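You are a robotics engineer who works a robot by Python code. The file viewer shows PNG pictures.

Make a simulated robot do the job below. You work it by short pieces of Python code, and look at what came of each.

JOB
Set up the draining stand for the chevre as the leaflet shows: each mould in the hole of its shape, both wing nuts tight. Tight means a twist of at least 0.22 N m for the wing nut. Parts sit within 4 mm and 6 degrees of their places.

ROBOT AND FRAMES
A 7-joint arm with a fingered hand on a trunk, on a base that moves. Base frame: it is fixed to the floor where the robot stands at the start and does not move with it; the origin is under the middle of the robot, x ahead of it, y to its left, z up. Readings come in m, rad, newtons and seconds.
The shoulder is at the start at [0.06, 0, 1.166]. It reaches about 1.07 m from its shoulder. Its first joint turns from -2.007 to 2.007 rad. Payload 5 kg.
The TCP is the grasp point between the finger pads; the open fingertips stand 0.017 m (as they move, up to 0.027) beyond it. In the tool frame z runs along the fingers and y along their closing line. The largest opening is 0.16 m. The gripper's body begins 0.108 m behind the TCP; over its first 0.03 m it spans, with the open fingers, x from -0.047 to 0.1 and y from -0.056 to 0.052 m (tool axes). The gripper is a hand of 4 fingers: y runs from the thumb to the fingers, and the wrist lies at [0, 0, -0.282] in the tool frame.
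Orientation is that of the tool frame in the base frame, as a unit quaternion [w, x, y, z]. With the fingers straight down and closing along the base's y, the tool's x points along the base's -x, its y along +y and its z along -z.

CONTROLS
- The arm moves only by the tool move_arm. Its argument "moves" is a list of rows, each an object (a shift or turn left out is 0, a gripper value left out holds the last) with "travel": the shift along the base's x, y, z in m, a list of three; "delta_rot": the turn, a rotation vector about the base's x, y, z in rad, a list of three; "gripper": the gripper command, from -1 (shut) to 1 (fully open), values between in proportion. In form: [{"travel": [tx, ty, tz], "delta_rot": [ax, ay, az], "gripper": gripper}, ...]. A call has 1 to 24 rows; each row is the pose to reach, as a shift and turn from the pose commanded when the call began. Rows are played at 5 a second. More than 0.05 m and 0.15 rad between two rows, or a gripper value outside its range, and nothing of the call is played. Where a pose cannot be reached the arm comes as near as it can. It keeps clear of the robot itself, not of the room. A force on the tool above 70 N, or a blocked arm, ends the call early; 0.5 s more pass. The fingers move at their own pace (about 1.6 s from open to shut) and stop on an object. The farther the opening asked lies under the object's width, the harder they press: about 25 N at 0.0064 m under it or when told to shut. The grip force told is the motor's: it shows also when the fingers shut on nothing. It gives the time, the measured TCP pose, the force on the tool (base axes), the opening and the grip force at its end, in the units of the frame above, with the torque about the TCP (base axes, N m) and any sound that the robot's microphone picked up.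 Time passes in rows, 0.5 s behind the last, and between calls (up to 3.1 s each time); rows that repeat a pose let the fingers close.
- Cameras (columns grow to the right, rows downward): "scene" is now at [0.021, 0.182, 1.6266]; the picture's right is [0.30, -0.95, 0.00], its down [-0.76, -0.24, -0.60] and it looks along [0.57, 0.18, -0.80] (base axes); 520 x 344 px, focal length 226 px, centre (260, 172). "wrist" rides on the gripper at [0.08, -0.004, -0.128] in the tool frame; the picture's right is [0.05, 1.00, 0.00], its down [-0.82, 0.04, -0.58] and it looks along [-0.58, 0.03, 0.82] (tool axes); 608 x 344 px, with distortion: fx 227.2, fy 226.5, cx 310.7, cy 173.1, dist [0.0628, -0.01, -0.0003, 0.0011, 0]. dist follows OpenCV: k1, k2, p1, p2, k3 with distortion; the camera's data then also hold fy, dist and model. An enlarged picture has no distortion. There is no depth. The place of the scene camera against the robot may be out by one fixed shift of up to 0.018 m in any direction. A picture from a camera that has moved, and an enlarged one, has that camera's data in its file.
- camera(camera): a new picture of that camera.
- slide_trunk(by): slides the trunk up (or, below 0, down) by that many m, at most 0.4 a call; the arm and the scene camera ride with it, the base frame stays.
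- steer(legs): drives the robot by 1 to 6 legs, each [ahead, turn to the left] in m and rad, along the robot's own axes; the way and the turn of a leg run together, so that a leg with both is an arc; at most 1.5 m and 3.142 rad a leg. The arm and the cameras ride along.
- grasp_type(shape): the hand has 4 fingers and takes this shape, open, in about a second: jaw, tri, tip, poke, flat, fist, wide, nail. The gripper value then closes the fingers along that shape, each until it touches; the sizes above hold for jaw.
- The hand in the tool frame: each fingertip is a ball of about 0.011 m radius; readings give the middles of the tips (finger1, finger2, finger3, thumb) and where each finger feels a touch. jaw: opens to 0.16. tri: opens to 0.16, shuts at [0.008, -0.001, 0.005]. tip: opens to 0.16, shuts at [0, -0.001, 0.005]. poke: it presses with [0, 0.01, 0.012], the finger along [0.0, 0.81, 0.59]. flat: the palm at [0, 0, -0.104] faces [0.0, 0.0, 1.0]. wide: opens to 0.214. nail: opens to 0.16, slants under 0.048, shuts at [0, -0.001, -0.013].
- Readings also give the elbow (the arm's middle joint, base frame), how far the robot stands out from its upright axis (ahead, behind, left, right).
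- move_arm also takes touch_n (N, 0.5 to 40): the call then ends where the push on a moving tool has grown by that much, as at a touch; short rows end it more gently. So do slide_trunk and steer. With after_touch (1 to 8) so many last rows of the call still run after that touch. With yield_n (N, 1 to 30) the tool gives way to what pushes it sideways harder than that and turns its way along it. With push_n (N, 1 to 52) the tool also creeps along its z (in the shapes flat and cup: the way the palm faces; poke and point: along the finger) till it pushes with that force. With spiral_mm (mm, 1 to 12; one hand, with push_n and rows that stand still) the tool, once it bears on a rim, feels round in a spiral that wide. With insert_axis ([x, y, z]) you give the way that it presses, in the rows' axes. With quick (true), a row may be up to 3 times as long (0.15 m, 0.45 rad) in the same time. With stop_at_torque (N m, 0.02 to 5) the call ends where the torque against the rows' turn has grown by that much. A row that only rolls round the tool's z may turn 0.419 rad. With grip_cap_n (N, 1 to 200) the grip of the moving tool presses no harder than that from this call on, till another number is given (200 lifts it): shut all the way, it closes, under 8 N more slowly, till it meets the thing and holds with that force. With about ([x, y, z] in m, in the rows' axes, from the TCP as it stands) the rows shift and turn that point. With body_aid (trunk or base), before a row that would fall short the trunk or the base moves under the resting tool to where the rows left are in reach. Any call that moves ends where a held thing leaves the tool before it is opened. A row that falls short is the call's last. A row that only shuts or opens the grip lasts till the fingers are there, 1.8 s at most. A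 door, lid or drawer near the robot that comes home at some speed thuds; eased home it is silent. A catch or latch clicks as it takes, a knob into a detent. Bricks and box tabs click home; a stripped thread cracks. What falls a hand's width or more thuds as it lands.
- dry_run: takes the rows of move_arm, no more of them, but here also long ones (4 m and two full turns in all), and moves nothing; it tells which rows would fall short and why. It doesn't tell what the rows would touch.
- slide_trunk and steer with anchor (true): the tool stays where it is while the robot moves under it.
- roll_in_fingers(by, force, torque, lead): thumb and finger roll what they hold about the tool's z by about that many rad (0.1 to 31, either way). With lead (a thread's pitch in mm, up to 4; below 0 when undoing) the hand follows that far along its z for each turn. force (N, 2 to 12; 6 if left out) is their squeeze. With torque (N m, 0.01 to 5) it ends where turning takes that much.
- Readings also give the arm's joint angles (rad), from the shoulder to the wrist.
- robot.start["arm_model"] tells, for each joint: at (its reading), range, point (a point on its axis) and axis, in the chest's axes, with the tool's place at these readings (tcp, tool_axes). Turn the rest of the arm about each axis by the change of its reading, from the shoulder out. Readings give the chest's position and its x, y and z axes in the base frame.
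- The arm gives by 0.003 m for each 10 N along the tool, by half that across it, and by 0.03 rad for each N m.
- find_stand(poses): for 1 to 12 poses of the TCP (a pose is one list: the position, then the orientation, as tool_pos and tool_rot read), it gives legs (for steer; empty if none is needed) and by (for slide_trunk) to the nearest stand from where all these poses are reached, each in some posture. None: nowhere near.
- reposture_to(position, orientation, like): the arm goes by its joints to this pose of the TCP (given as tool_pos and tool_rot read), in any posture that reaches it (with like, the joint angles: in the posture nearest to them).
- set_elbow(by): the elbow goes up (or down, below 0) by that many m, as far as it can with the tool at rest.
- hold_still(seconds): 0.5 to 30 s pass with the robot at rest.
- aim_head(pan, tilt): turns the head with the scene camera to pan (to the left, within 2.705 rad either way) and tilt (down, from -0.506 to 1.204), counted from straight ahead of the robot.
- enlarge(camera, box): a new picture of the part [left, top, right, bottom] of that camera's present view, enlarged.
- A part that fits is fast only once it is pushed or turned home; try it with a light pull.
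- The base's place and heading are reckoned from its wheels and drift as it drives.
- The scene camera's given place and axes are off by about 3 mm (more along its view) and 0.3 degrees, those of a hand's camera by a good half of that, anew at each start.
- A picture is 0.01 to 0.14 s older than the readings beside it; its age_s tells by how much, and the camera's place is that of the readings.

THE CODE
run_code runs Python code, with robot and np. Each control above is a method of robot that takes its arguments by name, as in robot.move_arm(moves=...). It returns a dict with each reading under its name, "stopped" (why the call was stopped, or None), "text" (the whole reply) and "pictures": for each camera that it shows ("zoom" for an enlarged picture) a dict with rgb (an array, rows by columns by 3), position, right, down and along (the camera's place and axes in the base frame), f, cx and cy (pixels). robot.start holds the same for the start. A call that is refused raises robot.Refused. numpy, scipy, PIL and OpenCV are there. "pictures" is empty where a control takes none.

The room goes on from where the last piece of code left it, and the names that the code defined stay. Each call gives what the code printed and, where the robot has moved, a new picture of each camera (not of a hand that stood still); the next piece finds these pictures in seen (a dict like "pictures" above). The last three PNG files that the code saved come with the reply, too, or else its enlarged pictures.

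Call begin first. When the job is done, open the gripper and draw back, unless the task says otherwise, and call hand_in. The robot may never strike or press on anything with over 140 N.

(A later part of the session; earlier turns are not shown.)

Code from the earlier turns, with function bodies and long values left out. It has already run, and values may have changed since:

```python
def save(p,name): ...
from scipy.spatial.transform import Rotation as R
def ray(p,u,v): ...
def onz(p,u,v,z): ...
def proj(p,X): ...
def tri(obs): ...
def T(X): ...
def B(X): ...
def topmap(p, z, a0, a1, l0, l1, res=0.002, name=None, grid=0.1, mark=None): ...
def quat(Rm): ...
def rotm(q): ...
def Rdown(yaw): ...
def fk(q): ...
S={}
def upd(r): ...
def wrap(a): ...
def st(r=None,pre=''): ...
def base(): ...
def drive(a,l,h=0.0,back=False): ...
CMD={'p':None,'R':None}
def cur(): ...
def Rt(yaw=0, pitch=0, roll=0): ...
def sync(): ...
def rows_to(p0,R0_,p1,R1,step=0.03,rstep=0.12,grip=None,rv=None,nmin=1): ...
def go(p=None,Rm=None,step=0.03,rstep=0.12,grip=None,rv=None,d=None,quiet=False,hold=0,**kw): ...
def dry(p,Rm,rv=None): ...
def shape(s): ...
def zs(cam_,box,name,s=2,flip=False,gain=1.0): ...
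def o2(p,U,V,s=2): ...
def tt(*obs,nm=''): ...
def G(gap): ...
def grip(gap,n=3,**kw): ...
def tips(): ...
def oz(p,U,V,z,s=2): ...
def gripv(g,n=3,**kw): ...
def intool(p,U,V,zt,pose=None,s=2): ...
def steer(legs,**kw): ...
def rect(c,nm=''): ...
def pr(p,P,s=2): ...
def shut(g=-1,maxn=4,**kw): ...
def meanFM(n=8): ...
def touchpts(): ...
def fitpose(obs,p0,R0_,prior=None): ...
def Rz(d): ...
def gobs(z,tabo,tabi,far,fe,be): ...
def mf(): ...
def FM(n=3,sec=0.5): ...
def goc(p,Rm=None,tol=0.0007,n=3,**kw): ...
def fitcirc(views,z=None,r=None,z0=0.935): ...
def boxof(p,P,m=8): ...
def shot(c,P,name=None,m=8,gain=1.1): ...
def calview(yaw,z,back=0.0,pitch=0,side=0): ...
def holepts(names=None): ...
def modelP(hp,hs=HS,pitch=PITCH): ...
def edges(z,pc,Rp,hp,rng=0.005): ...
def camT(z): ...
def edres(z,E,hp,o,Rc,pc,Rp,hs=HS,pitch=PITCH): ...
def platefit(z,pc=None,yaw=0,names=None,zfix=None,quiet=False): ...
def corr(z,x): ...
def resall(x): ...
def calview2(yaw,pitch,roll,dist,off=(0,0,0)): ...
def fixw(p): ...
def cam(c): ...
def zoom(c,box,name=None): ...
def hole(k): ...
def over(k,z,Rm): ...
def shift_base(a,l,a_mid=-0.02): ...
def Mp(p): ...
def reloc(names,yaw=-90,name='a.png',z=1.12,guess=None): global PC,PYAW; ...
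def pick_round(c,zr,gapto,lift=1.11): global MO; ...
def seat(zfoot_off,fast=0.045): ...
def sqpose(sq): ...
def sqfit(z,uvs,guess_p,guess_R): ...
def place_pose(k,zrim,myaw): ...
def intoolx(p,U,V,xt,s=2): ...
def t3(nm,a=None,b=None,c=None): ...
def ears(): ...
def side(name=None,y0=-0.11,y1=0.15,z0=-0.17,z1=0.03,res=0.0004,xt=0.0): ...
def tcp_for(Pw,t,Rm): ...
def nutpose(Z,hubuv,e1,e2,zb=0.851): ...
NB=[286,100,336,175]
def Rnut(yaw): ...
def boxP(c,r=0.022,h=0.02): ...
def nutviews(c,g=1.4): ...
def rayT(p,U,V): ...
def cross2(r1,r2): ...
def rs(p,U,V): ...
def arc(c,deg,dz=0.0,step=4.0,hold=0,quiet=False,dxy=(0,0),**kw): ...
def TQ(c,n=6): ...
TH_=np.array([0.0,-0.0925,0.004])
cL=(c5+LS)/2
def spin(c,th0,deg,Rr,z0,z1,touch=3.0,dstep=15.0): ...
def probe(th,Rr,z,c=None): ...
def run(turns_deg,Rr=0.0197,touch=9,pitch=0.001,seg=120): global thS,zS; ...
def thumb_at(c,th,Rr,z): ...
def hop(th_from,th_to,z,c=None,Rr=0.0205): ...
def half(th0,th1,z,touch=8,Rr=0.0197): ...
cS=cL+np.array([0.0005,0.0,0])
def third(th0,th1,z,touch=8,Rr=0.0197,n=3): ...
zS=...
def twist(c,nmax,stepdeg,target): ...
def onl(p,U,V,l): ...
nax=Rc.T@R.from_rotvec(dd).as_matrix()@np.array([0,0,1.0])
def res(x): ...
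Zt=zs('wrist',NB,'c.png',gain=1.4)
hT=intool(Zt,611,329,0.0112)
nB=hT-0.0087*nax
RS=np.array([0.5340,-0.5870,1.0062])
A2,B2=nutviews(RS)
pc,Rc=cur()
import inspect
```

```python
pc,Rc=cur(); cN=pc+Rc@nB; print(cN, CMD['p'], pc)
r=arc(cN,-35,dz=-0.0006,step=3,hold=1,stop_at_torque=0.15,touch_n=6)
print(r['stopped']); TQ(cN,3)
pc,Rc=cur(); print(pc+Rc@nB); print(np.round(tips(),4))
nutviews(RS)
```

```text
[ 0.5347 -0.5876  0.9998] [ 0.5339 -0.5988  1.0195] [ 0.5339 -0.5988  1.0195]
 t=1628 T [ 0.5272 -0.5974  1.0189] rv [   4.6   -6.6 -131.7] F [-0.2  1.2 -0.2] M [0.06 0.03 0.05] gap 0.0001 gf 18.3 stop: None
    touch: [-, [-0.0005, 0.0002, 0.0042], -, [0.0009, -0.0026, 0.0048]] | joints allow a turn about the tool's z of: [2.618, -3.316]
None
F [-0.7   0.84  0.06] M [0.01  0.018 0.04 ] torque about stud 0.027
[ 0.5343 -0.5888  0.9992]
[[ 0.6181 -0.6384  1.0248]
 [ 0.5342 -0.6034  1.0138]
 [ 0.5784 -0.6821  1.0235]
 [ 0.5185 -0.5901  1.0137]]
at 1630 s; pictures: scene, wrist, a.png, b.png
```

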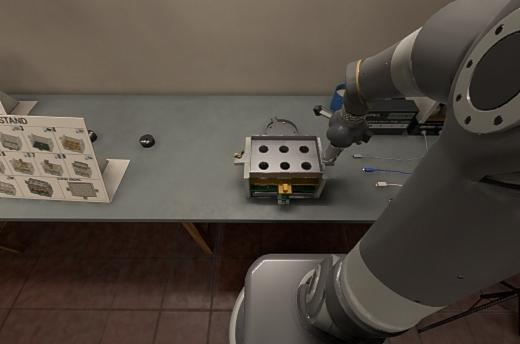

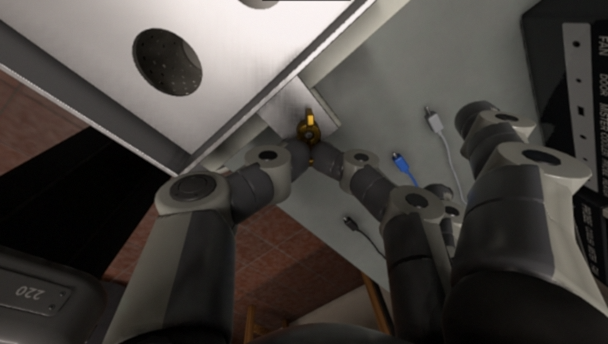

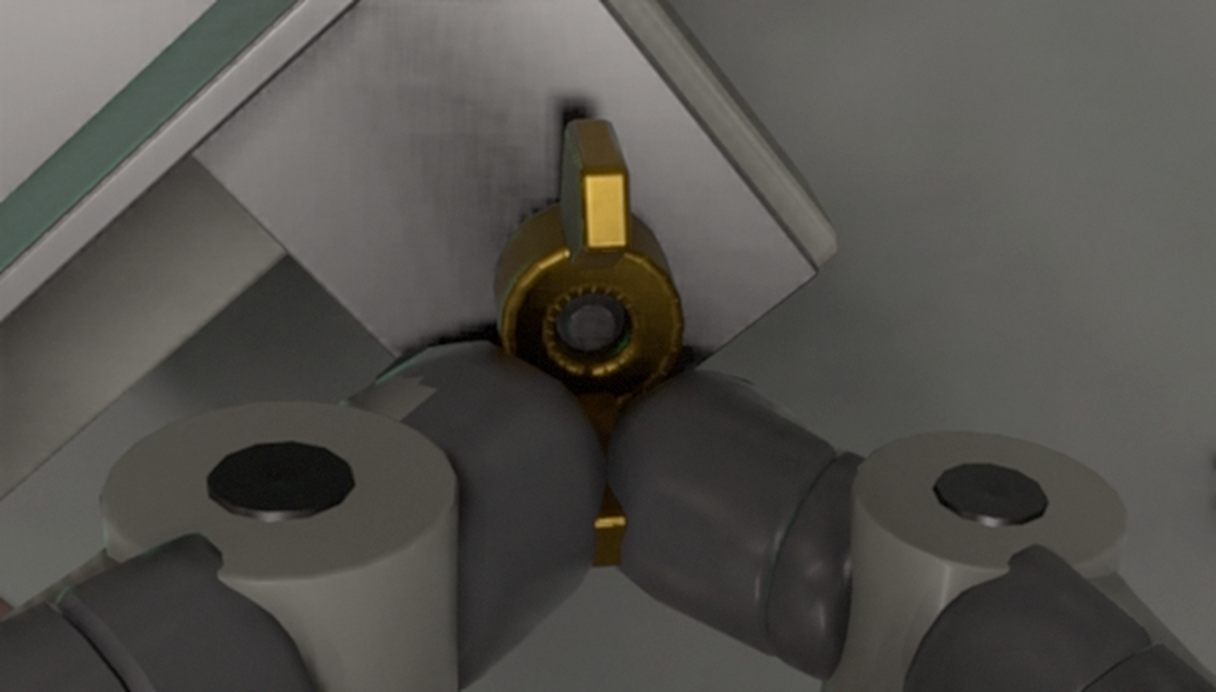

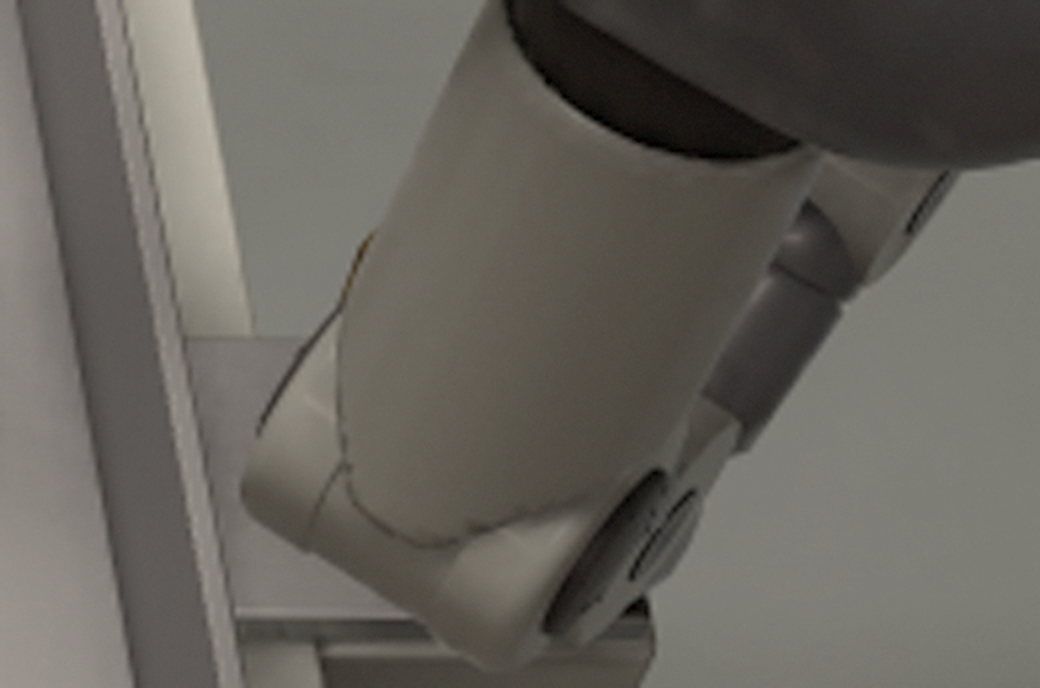

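```python
r=arc(cN,-13,dz=-0.0001,step=2,hold=2,stop_at_torque=0.15,touch_n=4)
TQ(cN,3)
r=go(d=[0,0,0.0012],step=0.0004,hold=3,touch_n=4); print(mf())
r=go(d=[0,0,-0.0012],step=0.0006,hold=3,touch_n=6); print(mf())
nutviews(RS)
```

```text
t=1632 T [ 0.5246 -0.593   1.0188] rv [   4.4   -7.3 -144.5] F [-0.7  1.3 -0.3] M [ 0.   -0.01  0.03] gap 0.0001 gf 17.9 stop: None
    mean force: [-1.39, 0.4, -0.33] | touch: [-, [0.0005, 0.0014, 0.0053], -, [0.0016, -0.0034, 0.0049]] | joints allow a turn about the tool's z of: [2.269, -3.665]
F [-0.61  1.07 -0.04] M [0.033 0.004 0.067] torque about stud 0.053
 t=1635 T [ 0.5246 -0.593   1.019 ] rv [   4.4   -7.3 -144.5] F [-0.3  0.5 -2.5] M [-0.01  0.02  0.06] gap 0.0001 gf 18.2 stop: None
    mean force: [-0.61, 0.03, -2.13] | touch: [-, [0.0, 0.0014, 0.0051], -, [0.0009, -0.003, 0.0048]] | joints allow a turn about the tool's z of: [2.269, -3.665]
[-0.4603  0.4014 -2.13  ]
 t=1636 T [ 0.5245 -0.5928  1.0188] rv [   4.2   -7.3 -144.9] F [ 0.4 -0.2  0.3] M [0.01 0.02 0.08] gap 0.0001 gf 17.6 stop: None
    mean force: [-0.52, 0.07, -0.4] | touch: [-, [0.0, 0.0008, 0.0055], -, [0.0008, -0.0027, 0.0049]] | joints allow a turn about the tool's z of: [2.269, -3.665]
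[-0.3649  0.3771 -0.4   ]
at 1636 s; pictures: scene, wrist, a.png, b.png
```

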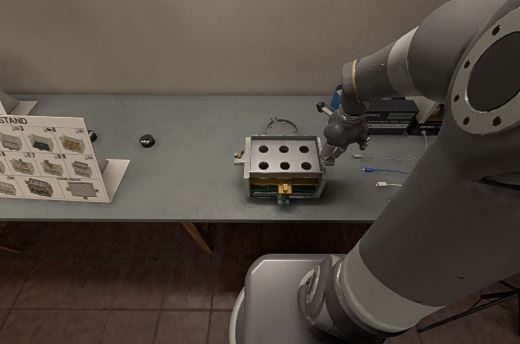

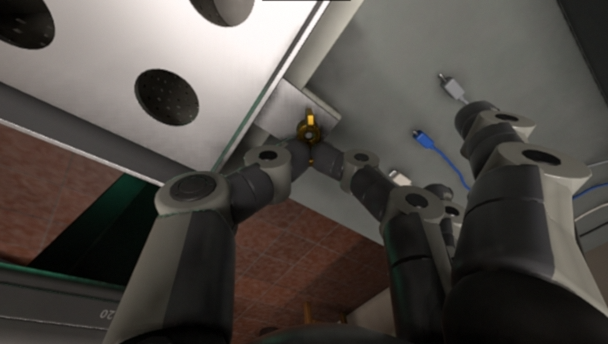

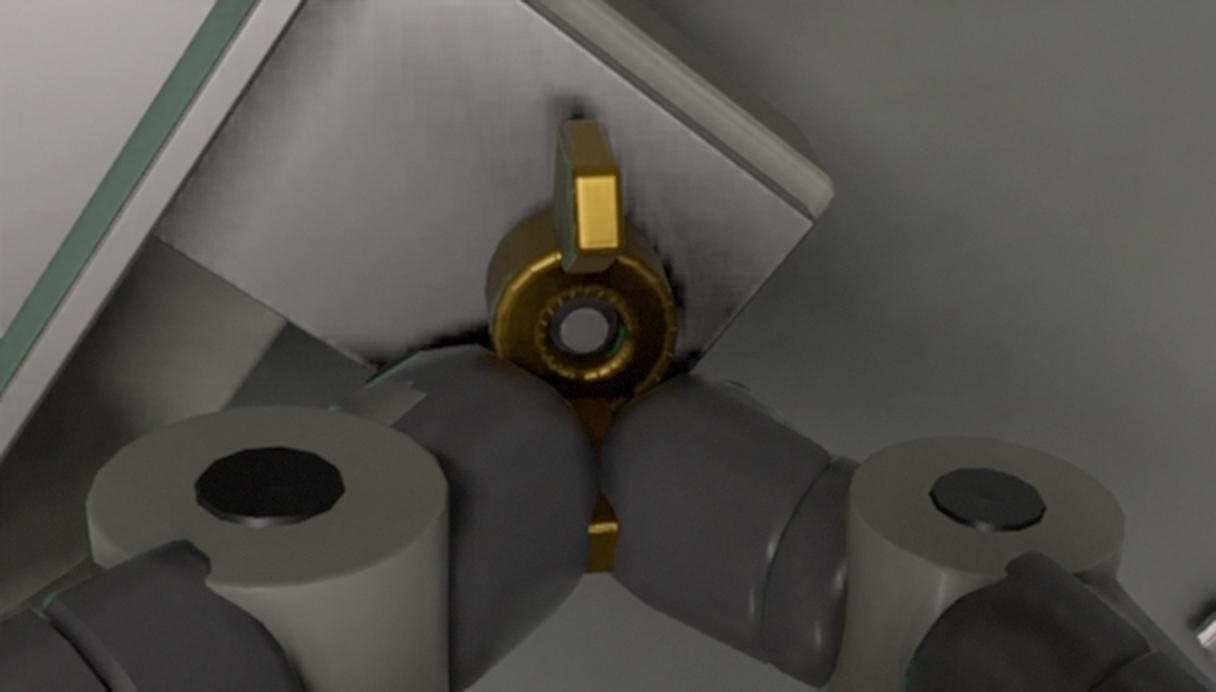

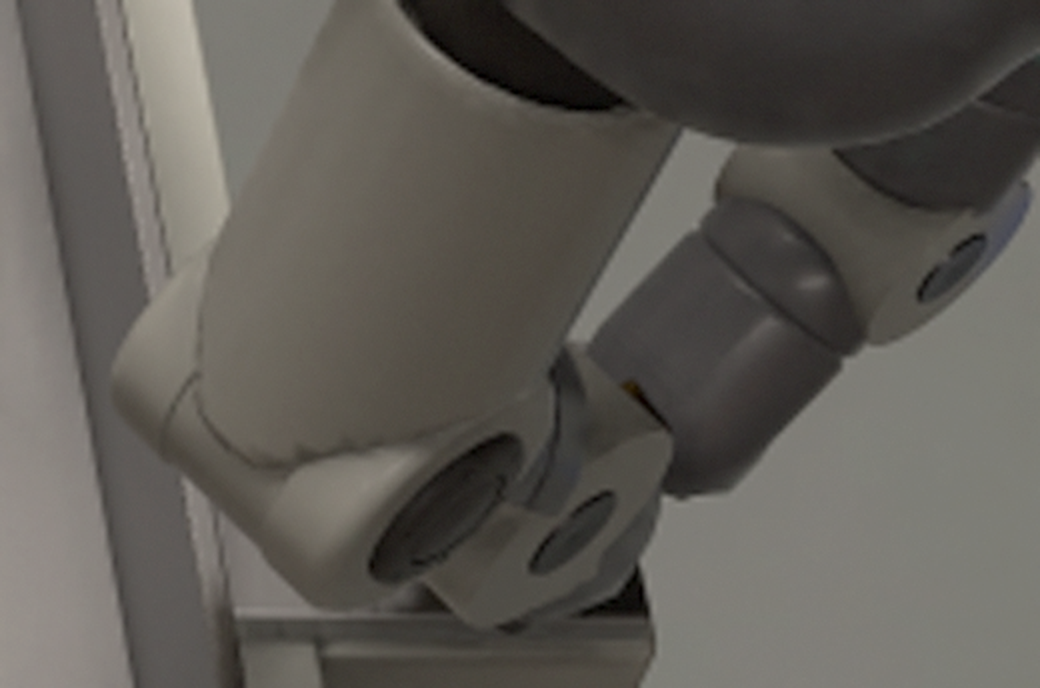

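```python
pc,Rc=cur(); print('nut base',pc+Rc@nB,'hole top',pc+Rc@hT)
cR0=pc+Rc@hT
grip(0.009,n=2)
r=go(d=[0,0,0.035],step=0.003,touch_n=3,hold=1)
nutviews(RS)
```

```text
nut base [ 0.5334 -0.586   0.9991] hole top [ 0.5335 -0.5861  1.0078]
 t=1638 T [ 0.5246 -0.5929  1.0188] rv [   4.2   -7.3 -145. ] F [-0.4 -0.5  0.3] M [ 0.01 -0.02 -0.01] gap 0.0096 gf 0.0 stop: None
    mean force: [-0.33, -0.24, 0.02] | joints allow a turn about the tool's z of: [2.269, -3.665]
   tips [[0.0303, 0.1204, -0.0117], [-0.0006, 0.0143, 0.0062], [-0.03, 0.1218, -0.0117], [-0.0004, -0.0169, 0.004]]
 t=1641 T [ 0.5256 -0.5947  1.052 ] rv [   4.2   -7.3 -145. ] F [-0.4 -0.2 -0.7] M [-0.01 -0.03 -0.01] gap 0.0083 gf 0.1 stop: None
    joints allow a turn about the tool's z of: [2.443, -3.491]
at 1641 s; pictures: scene, wrist, a.png, b.png
```

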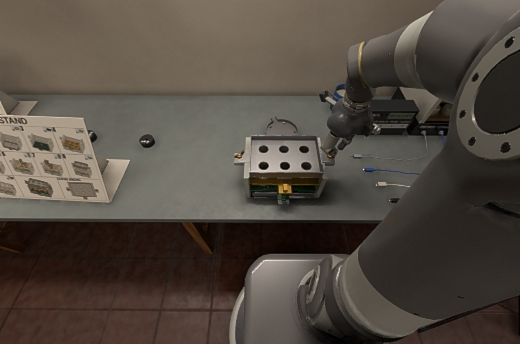

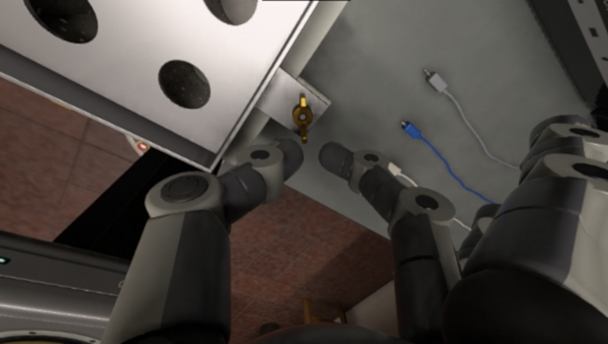

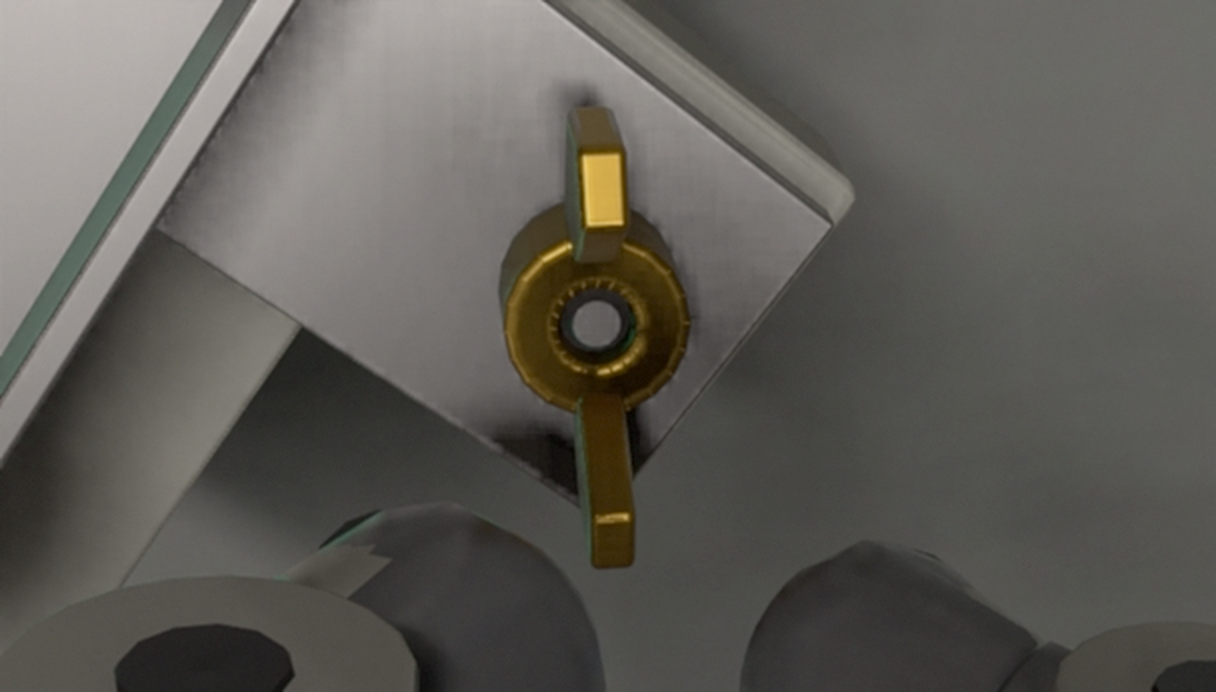

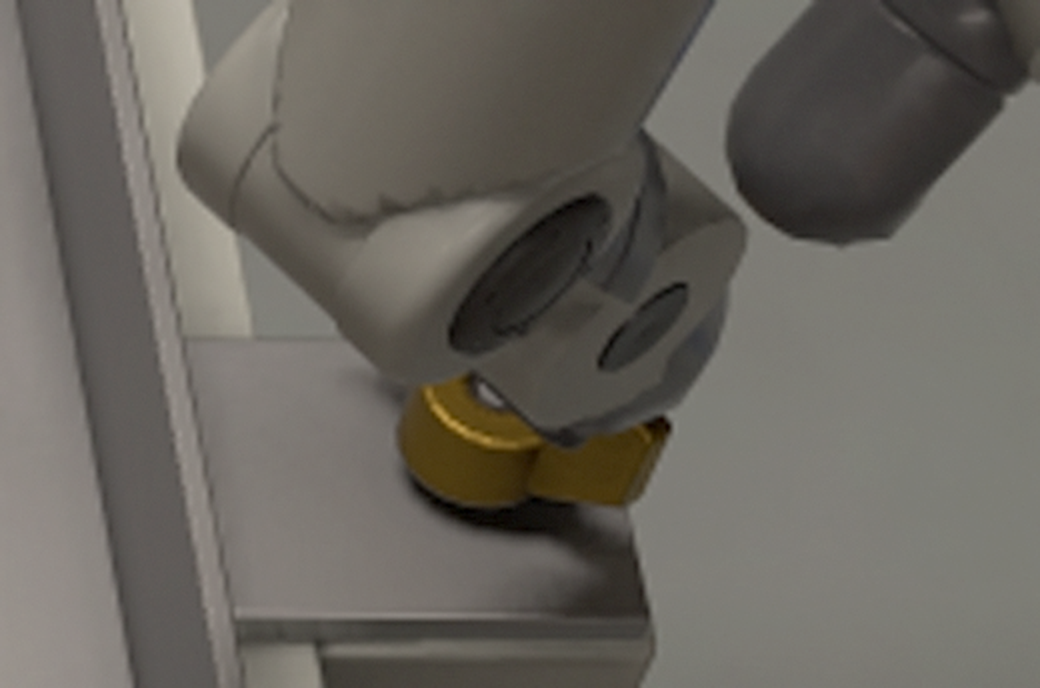

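```python
go(d=[0,-0.01,0.08],step=0.015)
shape('jaw')
cR=np.array([0.5338,-0.5868,1.0062])
for yw in (50,40):
    Rs=Rt(yw,0,-10)
    print(yw, thumb_at(cR,-87,0.0205,1.10)-Rs@TH_)
```

```text
 t=1642 T [ 0.5264 -0.6058  1.1324] rv [   4.4   -7.3 -145. ] F [ 1.1  0.1 -0.2] M [ 0.02  0.03 -0.02] gap 0.0083 gf 0.1 stop: None
    joints allow a turn about the tool's z of: [2.618, -3.316]
 t=1643 T [ 0.5263 -0.6056  1.1321] rv [   4.2   -7.3 -145. ] F [ 0.2 -0.7  0.4] M [-0.    0.01  0.06] gap 0.1603 gf 0.0 stop: None
[[0.0302, 0.0914, 0.0059], [-0.0004, 0.0868, 0.0083], [-0.0292, 0.0925, 0.0061], [-0.0001, -0.0906, 0.0061]]
50 [ 0.4646 -0.5483  1.0879]
40 [ 0.4759 -0.537   1.0879]
at 1643 s; pictures: scene, wrist
```

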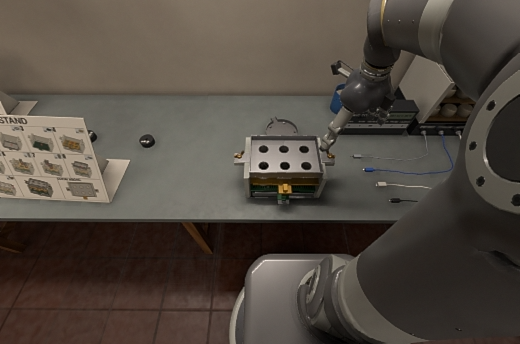

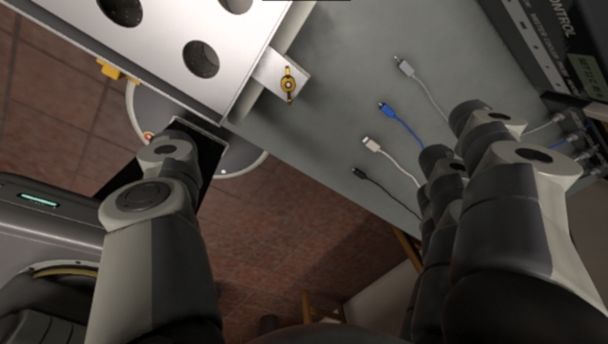

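```python
def yawpath(y0,y1,pitch1,roll1,p1,n=4,Rfrom=None):
    p0,R0_=cur(); rows=[]
    return
p0,R0_=cur()
for yw in (-285,-292,-300):
    Rs=Rt(yw,0,-10)
    for th,z in ((-87,1.06),(50,1.012),(-145,1.012)):
        p=thumb_at(cR,th,0.0205,z)-Rs@TH_
        rv=R.from_matrix(Rs@R0_.T).as_rotvec()
        print(yw,th,np.round(p,3),np.round(np.degrees(rv)),end=' ')
        dry(p,Rs,rv)
```

```text
-285 -87 [ 0.446 -0.584  1.048] [  18.  -11. -138.] every row is in reach
fingertips at the last pose, as now bent (base frame): [[0.641, -0.245, 1.028], [0.633, -0.215, 1.026], [0.616, -0.19, 1.027], [0.793, -0.146, 1.059]]
-285 50 [ 0.458 -0.547  1.   ] [  18.  -11. -138.] every row is in reach
fingertips at the last pose, as now bent (base frame): [[0.628, -0.209, 0.98], [0.62, -0.179, 0.978], [0.603, -0.154, 0.979], [0.78, -0.11, 1.011]]
-285 -145 [ 0.428 -0.575  1.   ] [  18.  -11. -138.] every row is in reach
fingertips at the last pose, as now bent (base frame): [[0.622, -0.249, 0.98], [0.614, -0.219, 0.978], [0.597, -0.194, 0.979], [0.773, -0.15, 1.011]]
-292 -87 [ 0.45  -0.573  1.048] [  18.  -12. -145.] every row is in reach
fingertips at the last pose, as now bent (base frame): [[0.63, -0.225, 1.028], [0.626, -0.195, 1.026], [0.612, -0.168, 1.028], [0.793, -0.146, 1.059]]
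-292 50 [ 0.462 -0.537  1.   ] [  18.  -12. -145.] every row is in reach
fingertips at the last pose, as now bent (base frame): [[0.617, -0.189, 0.98], [0.613, -0.159, 0.978], [0.599, -0.132, 0.98], [0.78, -0.11, 1.011]]
-292 -145 [ 0.432 -0.564  1.   ] [  18.  -12. -145.] every row is in reach
fingertips at the last pose, as now bent (base frame): [[0.611, -0.229, 0.98], [0.606, -0.199, 0.978], [0.593, -0.172, 0.98], [0.773, -0.15, 1.011]]
-300 -87 [ 0.455 -0.561  1.048] [  18.  -14. -153.] would fall short: row 3 (row 3: joint 2, 7 at its end (1 is at the shoulder); short by 0.003 m and 0.052 rad; another posture of the arm reaches the last pose; with body_aid the robot looks for a place from which the rows are in reach)
fingertips at the last pose, as now bent (base frame): [[0.621, -0.201, 1.028], [0.62, -0.171, 1.026], [0.611, -0.142, 1.028], [0.793, -0.145, 1.059]]
-300 50 [ 0.467 -0.525  1.   ] [  18.  -14. -153.] would fall short: row 3 (row 3: joint 2, 7 at its end (1 is at the shoulder); short by 0.005 m and 0.07 rad; another posture of the arm reaches the last pose; with body_aid the robot looks for a place from which the rows are in reach)
fingertips at the last pose, as now bent (base frame): [[0.608, -0.165, 0.98], [0.608, -0.135, 0.978], [0.598, -0.106, 0.98], [0.78, -0.109, 1.011]]
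-300 -145 [ 0.438 -0.553  1.   ] [  18.  -14. -153.] would fall short: row 3 (row 3: joint 2, 7 at its end (1 is at the shoulder); short by 0.003 m and 0.052 rad; another posture of the arm reaches the last pose; with body_aid the robot looks for a place from which the rows are in reach)
fingertips at the last pose, as now bent (base frame): [[0.601, -0.206, 0.98], [0.601, -0.175, 0.978], [0.591, -0.146, 0.98], [0.773, -0.149, 1.011]]
at 1643 s; pictures: scene, wrist
```

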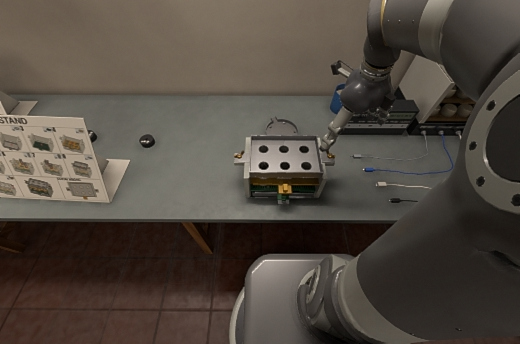

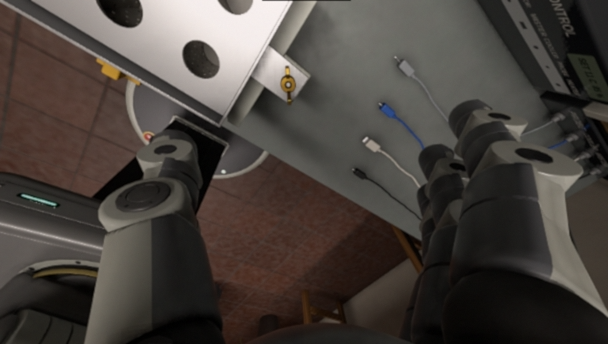

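```python
Rs=Rt(-288,0,-10)
p0,R0_=cur()
p=thumb_at(cR,-87,0.0205,1.14)-Rs@TH_
r=go(p,Rs,rstep=0.1,touch_n=8)
p=thumb_at(cR,-87,0.0205,1.06)-Rs@TH_
r=go(p,Rs,step=0.005,touch_n=3,hold=2)
print(S['text']); print(np.round(tips(),4))
Za,Zb=nutviews(cR)
```

```text
! off by [ 0.0083 -0.0018 -0.0047] [-1.2868  1.5038 10.4392]
 t=1649 T [ 0.4559 -0.5807  1.1232] rv [-8.4 -5.  82.4] F [-0.2  0.4  0.4] M [0.02 0.01 0.02] gap 0.1597 gf 0.1 stop: None
    out of reach, approached as far as the arm can: row 1 (row 1: joint 2 at its end (1 is at the shoulder); short by 0.003 m and 0.052 rad) | joints allow a turn about the tool's z of: [0.349, -5.76]
  ! off by [ 0.0081 -0.0034 -0.0042] [-1.1895  1.5432 10.6036]
 t=1653 T [ 0.4557 -0.5823  1.0437] rv [-8.3 -5.1 82.6] F [-0.1  0.3 -0.7] M [ 0.03 -0.05 -0.02] gap 0.1597 gf 0.1 stop: None
    mean force: [0.45, 0.17, 0.0] | joints allow a turn about the tool's z of: [0.175, -6.109]
t: 1653.3
tool_pos: [0.7184, -0.1749, 1.0437]
tool_rot: [-0.06, 0.868, -0.491, 0.049]
force: [-0.3, 0.2, -0.7]
mean force: [0.45, 0.17, 0.0]
moment: [0.05, -0.02, -0.02]
finger_gap: 0.1597
grasp_force: 0.1
shape: jaw
fingertips: [[0.0296, 0.0907, 0.0065], [-0.0005, 0.0901, 0.005], [-0.0292, 0.0916, 0.0069], [-0.0006, -0.0927, 0.004]]
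joint angles: [0.293, -0.213, 0.087, 2.405, -0.243, 0.923, 2.82]
elbow: [0.3686, -0.3405, 1.5181]
joints allow a turn about the tool's z of: [0.175, -6.109]
trunk travel left (down, up): [-0.742, 0.248]
robot x, y, heading: [0.3633, -0.3633, 0.673]
stands out: [0.506, 0.302, 0.345, 0.345]
chest position: [0.3636, -0.3644, 1.1336]
chest axes: [[0.7828, 0.6223, -0.0001], [-0.6223, 0.7828, 0.0], [0.0001, 0.0001, 1.0]]
head pan, tilt: [-0.002, 0.979]
[[ 0.3639 -0.6008  1.0242]
 [ 0.3681 -0.5709  1.025 ]
 [ 0.3706 -0.5424  1.0222]
 [ 0.5472 -0.5933  1.0538]]
at 1653 s; pictures: scene, wrist, a.png, b.png
```

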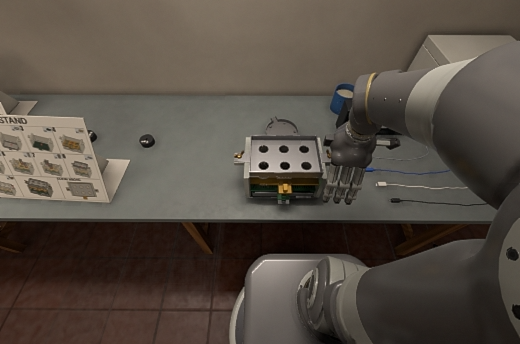

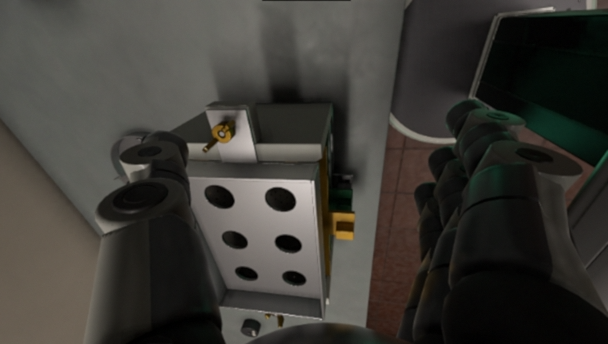

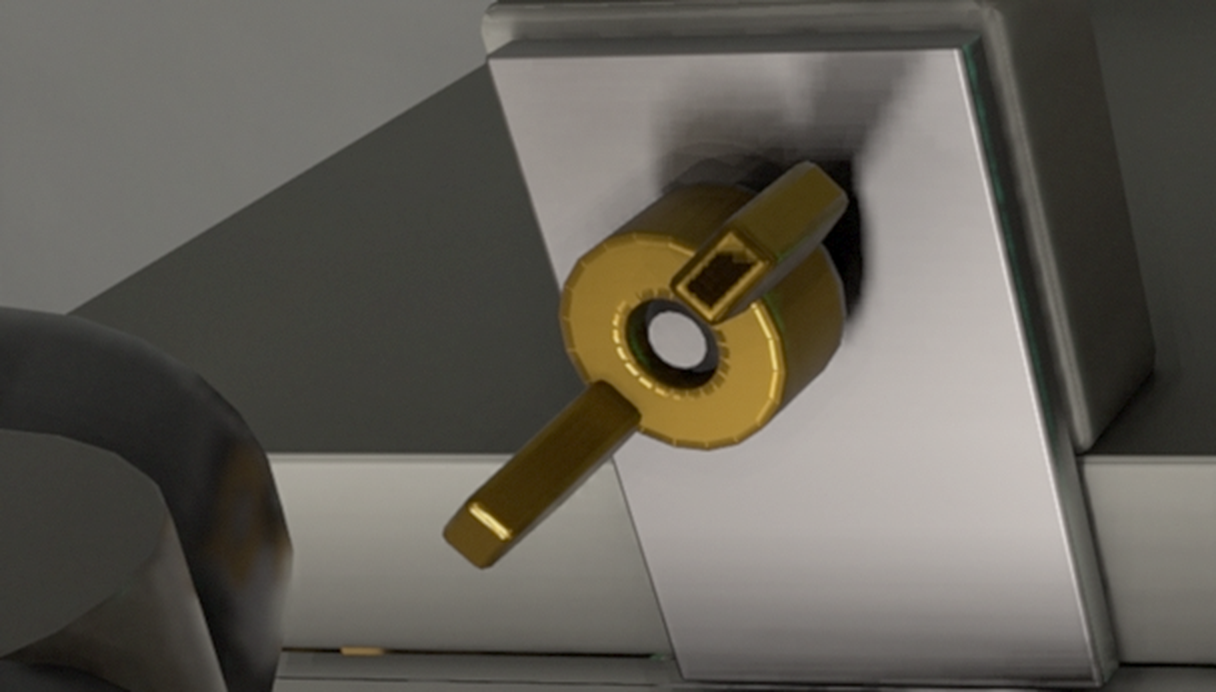

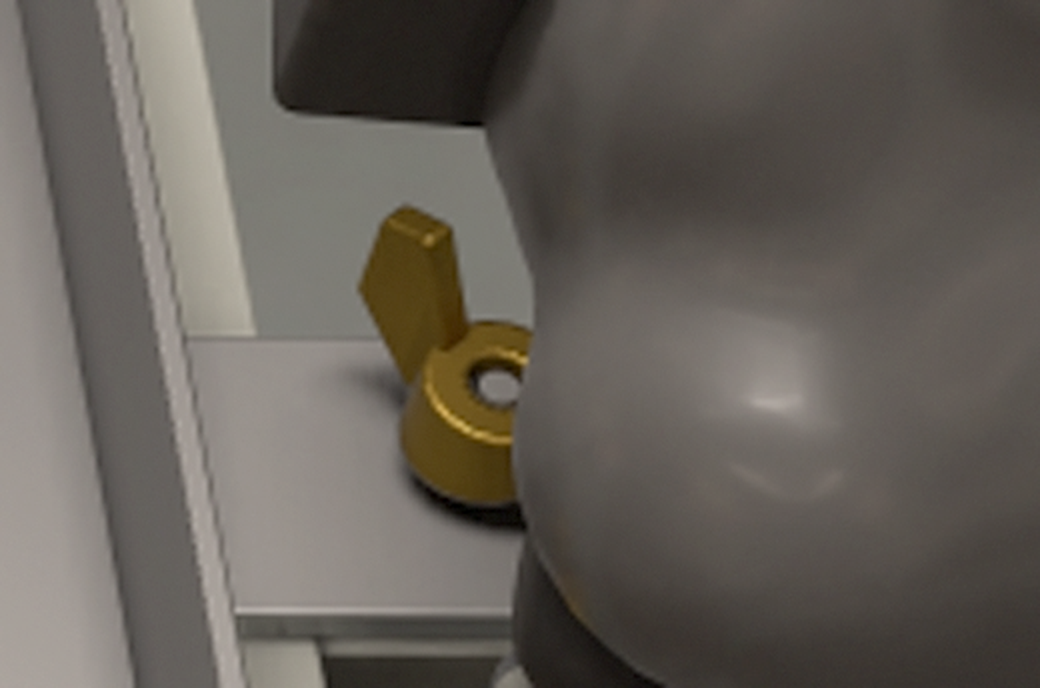

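```python
sync()
go(d=[0,0,0.04],step=0.01)
print(base())
r=upd(robot.steer(legs=[[-0.10,0.0]],anchor=True)); sync(); st(r); print(base()); print(r['text'])
```

```text
 t=1655 T [ 0.4559 -0.5825  1.0851] rv [-8.5 -5.  82.6] F [-0.3 -0.3  0.4] M [-0.   -0.04 -0.02] gap 0.1597 gf 0.0 stop: None
    joints allow a turn about the tool's z of: [0.349, -5.934]
(array([ 0.0602, -0.5102]), 0.004999999999999893)
 t=1657 T [ 0.454  -0.5824  1.0834] rv [-8.3 -4.9 82.6] F [-0.2  0.1  0.1] M [-0.   -0.04  0.05] gap 0.1597 gf 0.1 stop: None
(array([-0.0452, -0.5104]), 0.0019999999999997797)
t: 1657.4
tool_pos: [0.7172, -0.176, 1.0834]
tool_rot: [-0.059, 0.868, -0.491, 0.05]
force: [-0.2, 0.0, 0.1]
moment: [0.02, -0.03, 0.05]
finger_gap: 0.1597
grasp_force: 0.1
shape: jaw
fingertips: [[0.0296, 0.0907, 0.0065], [-0.0005, 0.0901, 0.005], [-0.0292, 0.0916, 0.0069], [-0.0006, -0.0927, 0.004]]
joint angles: [0.281, -0.009, 0.134, 2.091, -0.318, 1.059, 2.857]
elbow: [0.3617, -0.3711, 1.5208]
trunk travel left (down, up): [-0.742, 0.248]
robot x, y, heading: [0.2807, -0.4287, 0.67]
stands out: [0.606, 0.302, 0.345, 0.345]
chest position: [0.2842, -0.4278, 1.1328]
chest axes: [[0.7833, 0.6216, -0.0002], [-0.6216, 0.7833, 0.0], [0.0002, 0.0002, 1.0]]
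head pan, tilt: [-0.002, 0.979]
at 1657 s; pictures: scene, wrist
```

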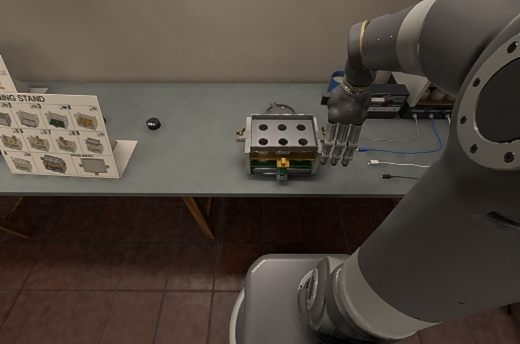

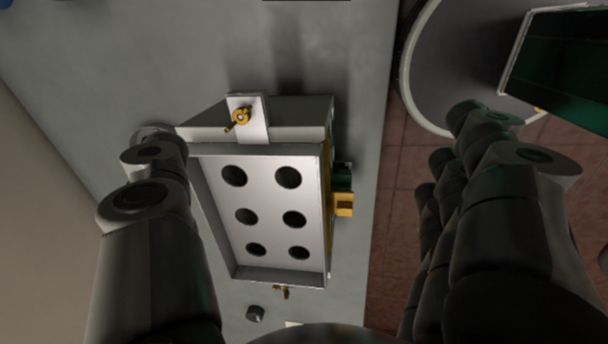

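```python
print([ (j['range']) for j in robot.start['arm_model']['joints']] if isinstance(robot.start['arm_model'],dict) and 'joints' in robot.start['arm_model'] else robot.start['arm_model'])
Rs=Rt(-282,0,-10)
p=thumb_at(cR,-87,0.0205,1.10)-Rs@TH_
r=go(p,Rs,step=0.008,touch_n=4,hold=1)
p=thumb_at(cR,-87,0.0205,1.045)-Rs@TH_
r=go(p,Rs,step=0.004,touch_n=3,hold=2)
upd(robot.hold_still(seconds=0.5))
print(S['joint angles']); print(np.round(tips(),4)); print(cur()[0]-CMD['p'])
Za,Zb=nutviews(cR)
```

```text
{'at': [0.5688, 0.12828, 0.21799, 1.89106, -0.40352, 1.3275, -2.28289], 'range': [[-1.95477, 1.95477], [-0.31416, 2.70526], [-2.56563, 2.56563], [0.03491, 2.56563], [-2.86234, 2.86234], [-2.86234, 2.86234], [-3.00197, 3.00197]], 'point': [[0.06, 0.0, -0.0999], [0.06, 0.0, 0.0001], [0.0725, -0.008, 0.1152], [0.1385, -0.0401, 0.3788], [0.2612, -0.0847, 0.3603], [0.4887, -0.165, 0.2452], [0.4887, -0.165, 0.1752]], 'axis': [[0.0, 0.0, -1.0], [0.5386, 0.8426, 0.0], [0.1078, -0.0689, 0.9918], [0.3451, 0.9381, 0.0277], [0.851, -0.3004, -0.4308], [0.5659, 0.6554, -0.5002], [0.0, 0.0, -1.0]], 'slides': [False, False, False, False, False, False, False], 'tcp': [0.4887, -0.165, -0.0366], 'tool_axes': [[-1.0, 0.0, 0.0], [0.0, 1.0, 0.0], [0.0, 0.0, -1.0]]}
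 t=1658 T [ 0.4446 -0.5874  1.0879] rv [-8.5 -6.8 77.8] F [-0.3 -0.3  0.6] M [-0.01 -0.   -0.01] gap 0.1597 gf 0.0 stop: None
    joints allow a turn about the tool's z of: [0.0, -5.934]
 t=1662 T [ 0.4458 -0.5871  1.0345] rv [-8.5 -6.8 77.8] F [-0.3  0.3 -0.3] M [ 0.01 -0.01  0.  ] gap 0.1597 gf 0.1 stop: None
    mean force: [-0.47, 0.35, -0.08] | joints allow a turn about the tool's z of: [0.0, -5.934]
[0.291, 0.023, 0.117, 2.201, -0.243, 0.866, 2.964]
[[ 0.3533 -0.5977  1.0124]
 [ 0.3599 -0.5683  1.0139]
 [ 0.3647 -0.54    1.0118]
 [ 0.5358 -0.6056  1.0468]]
[0.0006 0.0012 0.0017]
at 1662 s; pictures: scene, wrist, a.png, b.png
```

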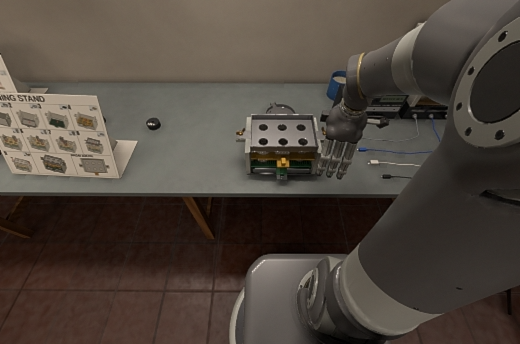

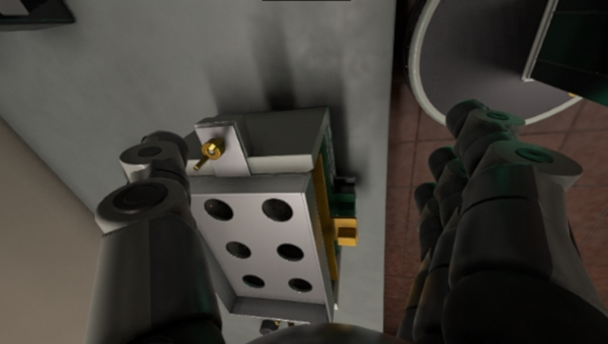

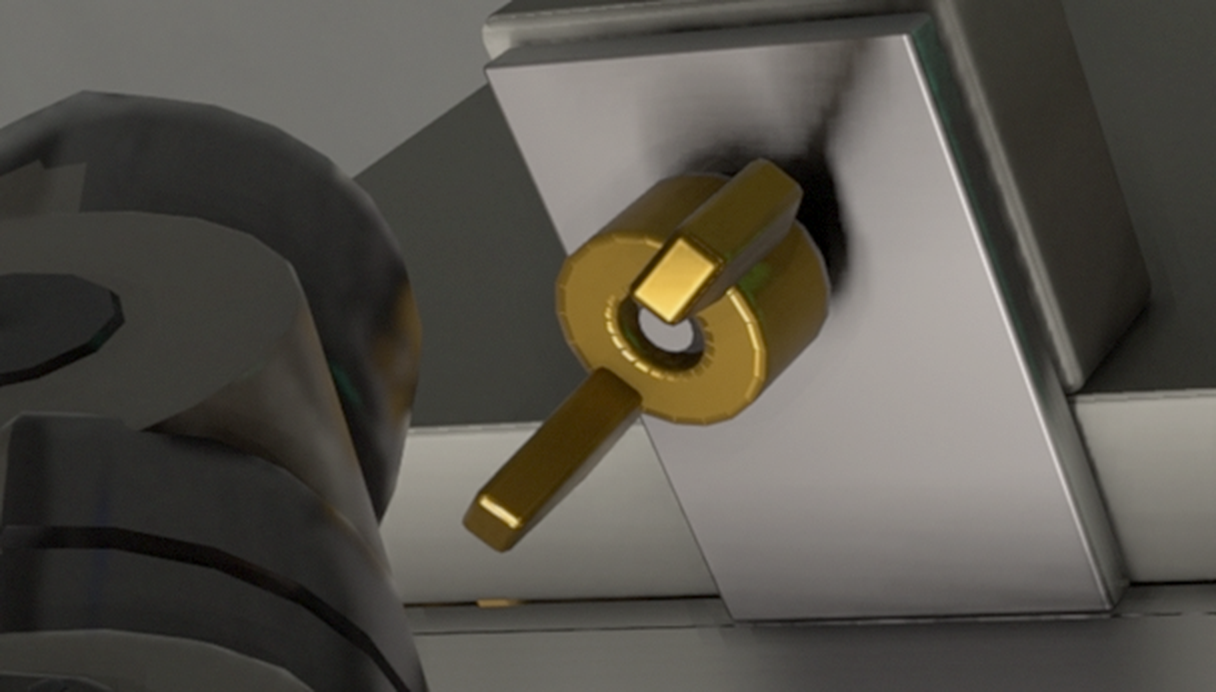

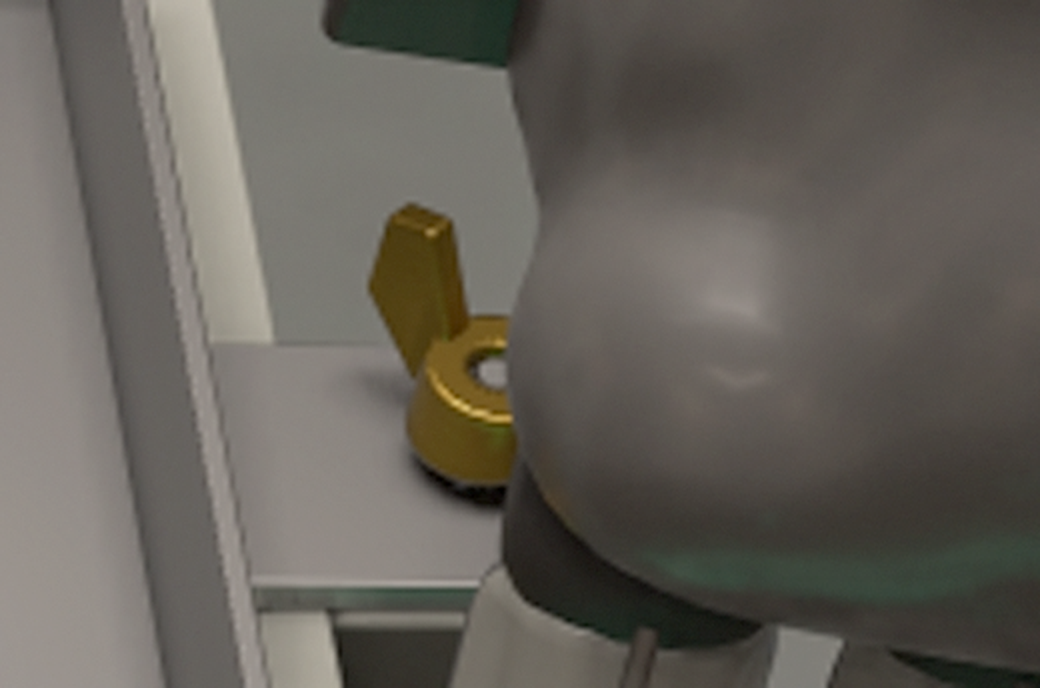

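```python
for z in (1.006,1.008,1.010):
    print(z,oz(Za,660,328,z),oz(Za,665,324,z-0.002))
a=oz(Za,498,511,1.0187); b=oz(Za,697,254,1.0187); print(a,b,(a+b)/2,np.linalg.norm(a-b),np.degrees(np.arctan2(*(a-b)[[1,0]])))
# hub width as scale
for z in (1.006,1.008,1.010):
    print(z,np.linalg.norm(oz(Za,556,298,z)-oz(Za,765,358,z)))
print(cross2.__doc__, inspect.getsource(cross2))
```

```text
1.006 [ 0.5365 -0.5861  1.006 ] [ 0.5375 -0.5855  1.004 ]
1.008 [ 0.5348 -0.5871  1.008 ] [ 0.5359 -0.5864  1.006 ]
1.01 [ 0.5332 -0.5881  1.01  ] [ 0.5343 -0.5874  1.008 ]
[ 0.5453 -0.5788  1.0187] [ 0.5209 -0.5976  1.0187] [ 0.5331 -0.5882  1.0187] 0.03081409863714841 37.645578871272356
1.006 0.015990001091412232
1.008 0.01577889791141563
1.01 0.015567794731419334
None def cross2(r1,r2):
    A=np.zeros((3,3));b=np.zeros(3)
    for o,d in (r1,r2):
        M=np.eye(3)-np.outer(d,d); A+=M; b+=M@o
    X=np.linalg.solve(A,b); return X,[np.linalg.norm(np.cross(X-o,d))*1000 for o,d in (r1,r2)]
at 1662 s; pictures: none, as the robot has not moved
```

```python
Rs=Rt(-277,0,-10)
cL=np.array([0.5349,-0.5871,1.0062]); cS=np.array([0.5345,-0.5878,1.0062]); zS=1.0155
go(thumb_at(cS,-83,0.0207,1.04)-Rs@TH_,Rs,step=0.003,quiet=True,touch_n=3)
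r=go(thumb_at(cS,-83,0.0207,zS)-Rs@TH_,Rs,step=0.002,touch_n=2.5,hold=2)
print(np.round(tips()[3],4),S['joint angles'])
if not r['stopped']:
    r=third(-83,-138,zS,touch=7,n=2)
Za,Zb=nutviews(cL)
```

```text
t=1667 T [ 0.4457 -0.5965  1.0048] rv [-8.3 -7.1 82.7] F [ 0.1  0.  -0.2] M [ 0.02 -0.    0.  ] gap 0.1597 gf 0.0 stop: None
    mean force: [0.04, -0.1, -0.34] | joints allow a turn about the tool's z of: [0.175, -5.934]
[ 0.5371 -0.6072  1.0169] [0.305, 0.077, 0.101, 2.225, -0.195, 0.773, 2.857]
t=1669 thumb th -109 R 0.0196 z 1.0178 F [ 1.3 -0.9  0.8] touch [ 0.5213 -0.5965  1.0178] stop  []
t=1670 thumb th -138 R 0.0193 z 1.0145 F [ 0.3 -3.4  0.5] touch [ 0.5181 -0.5893  1.0185] stop  []
at 1670 s; pictures: scene, wrist, a.png, b.png
```

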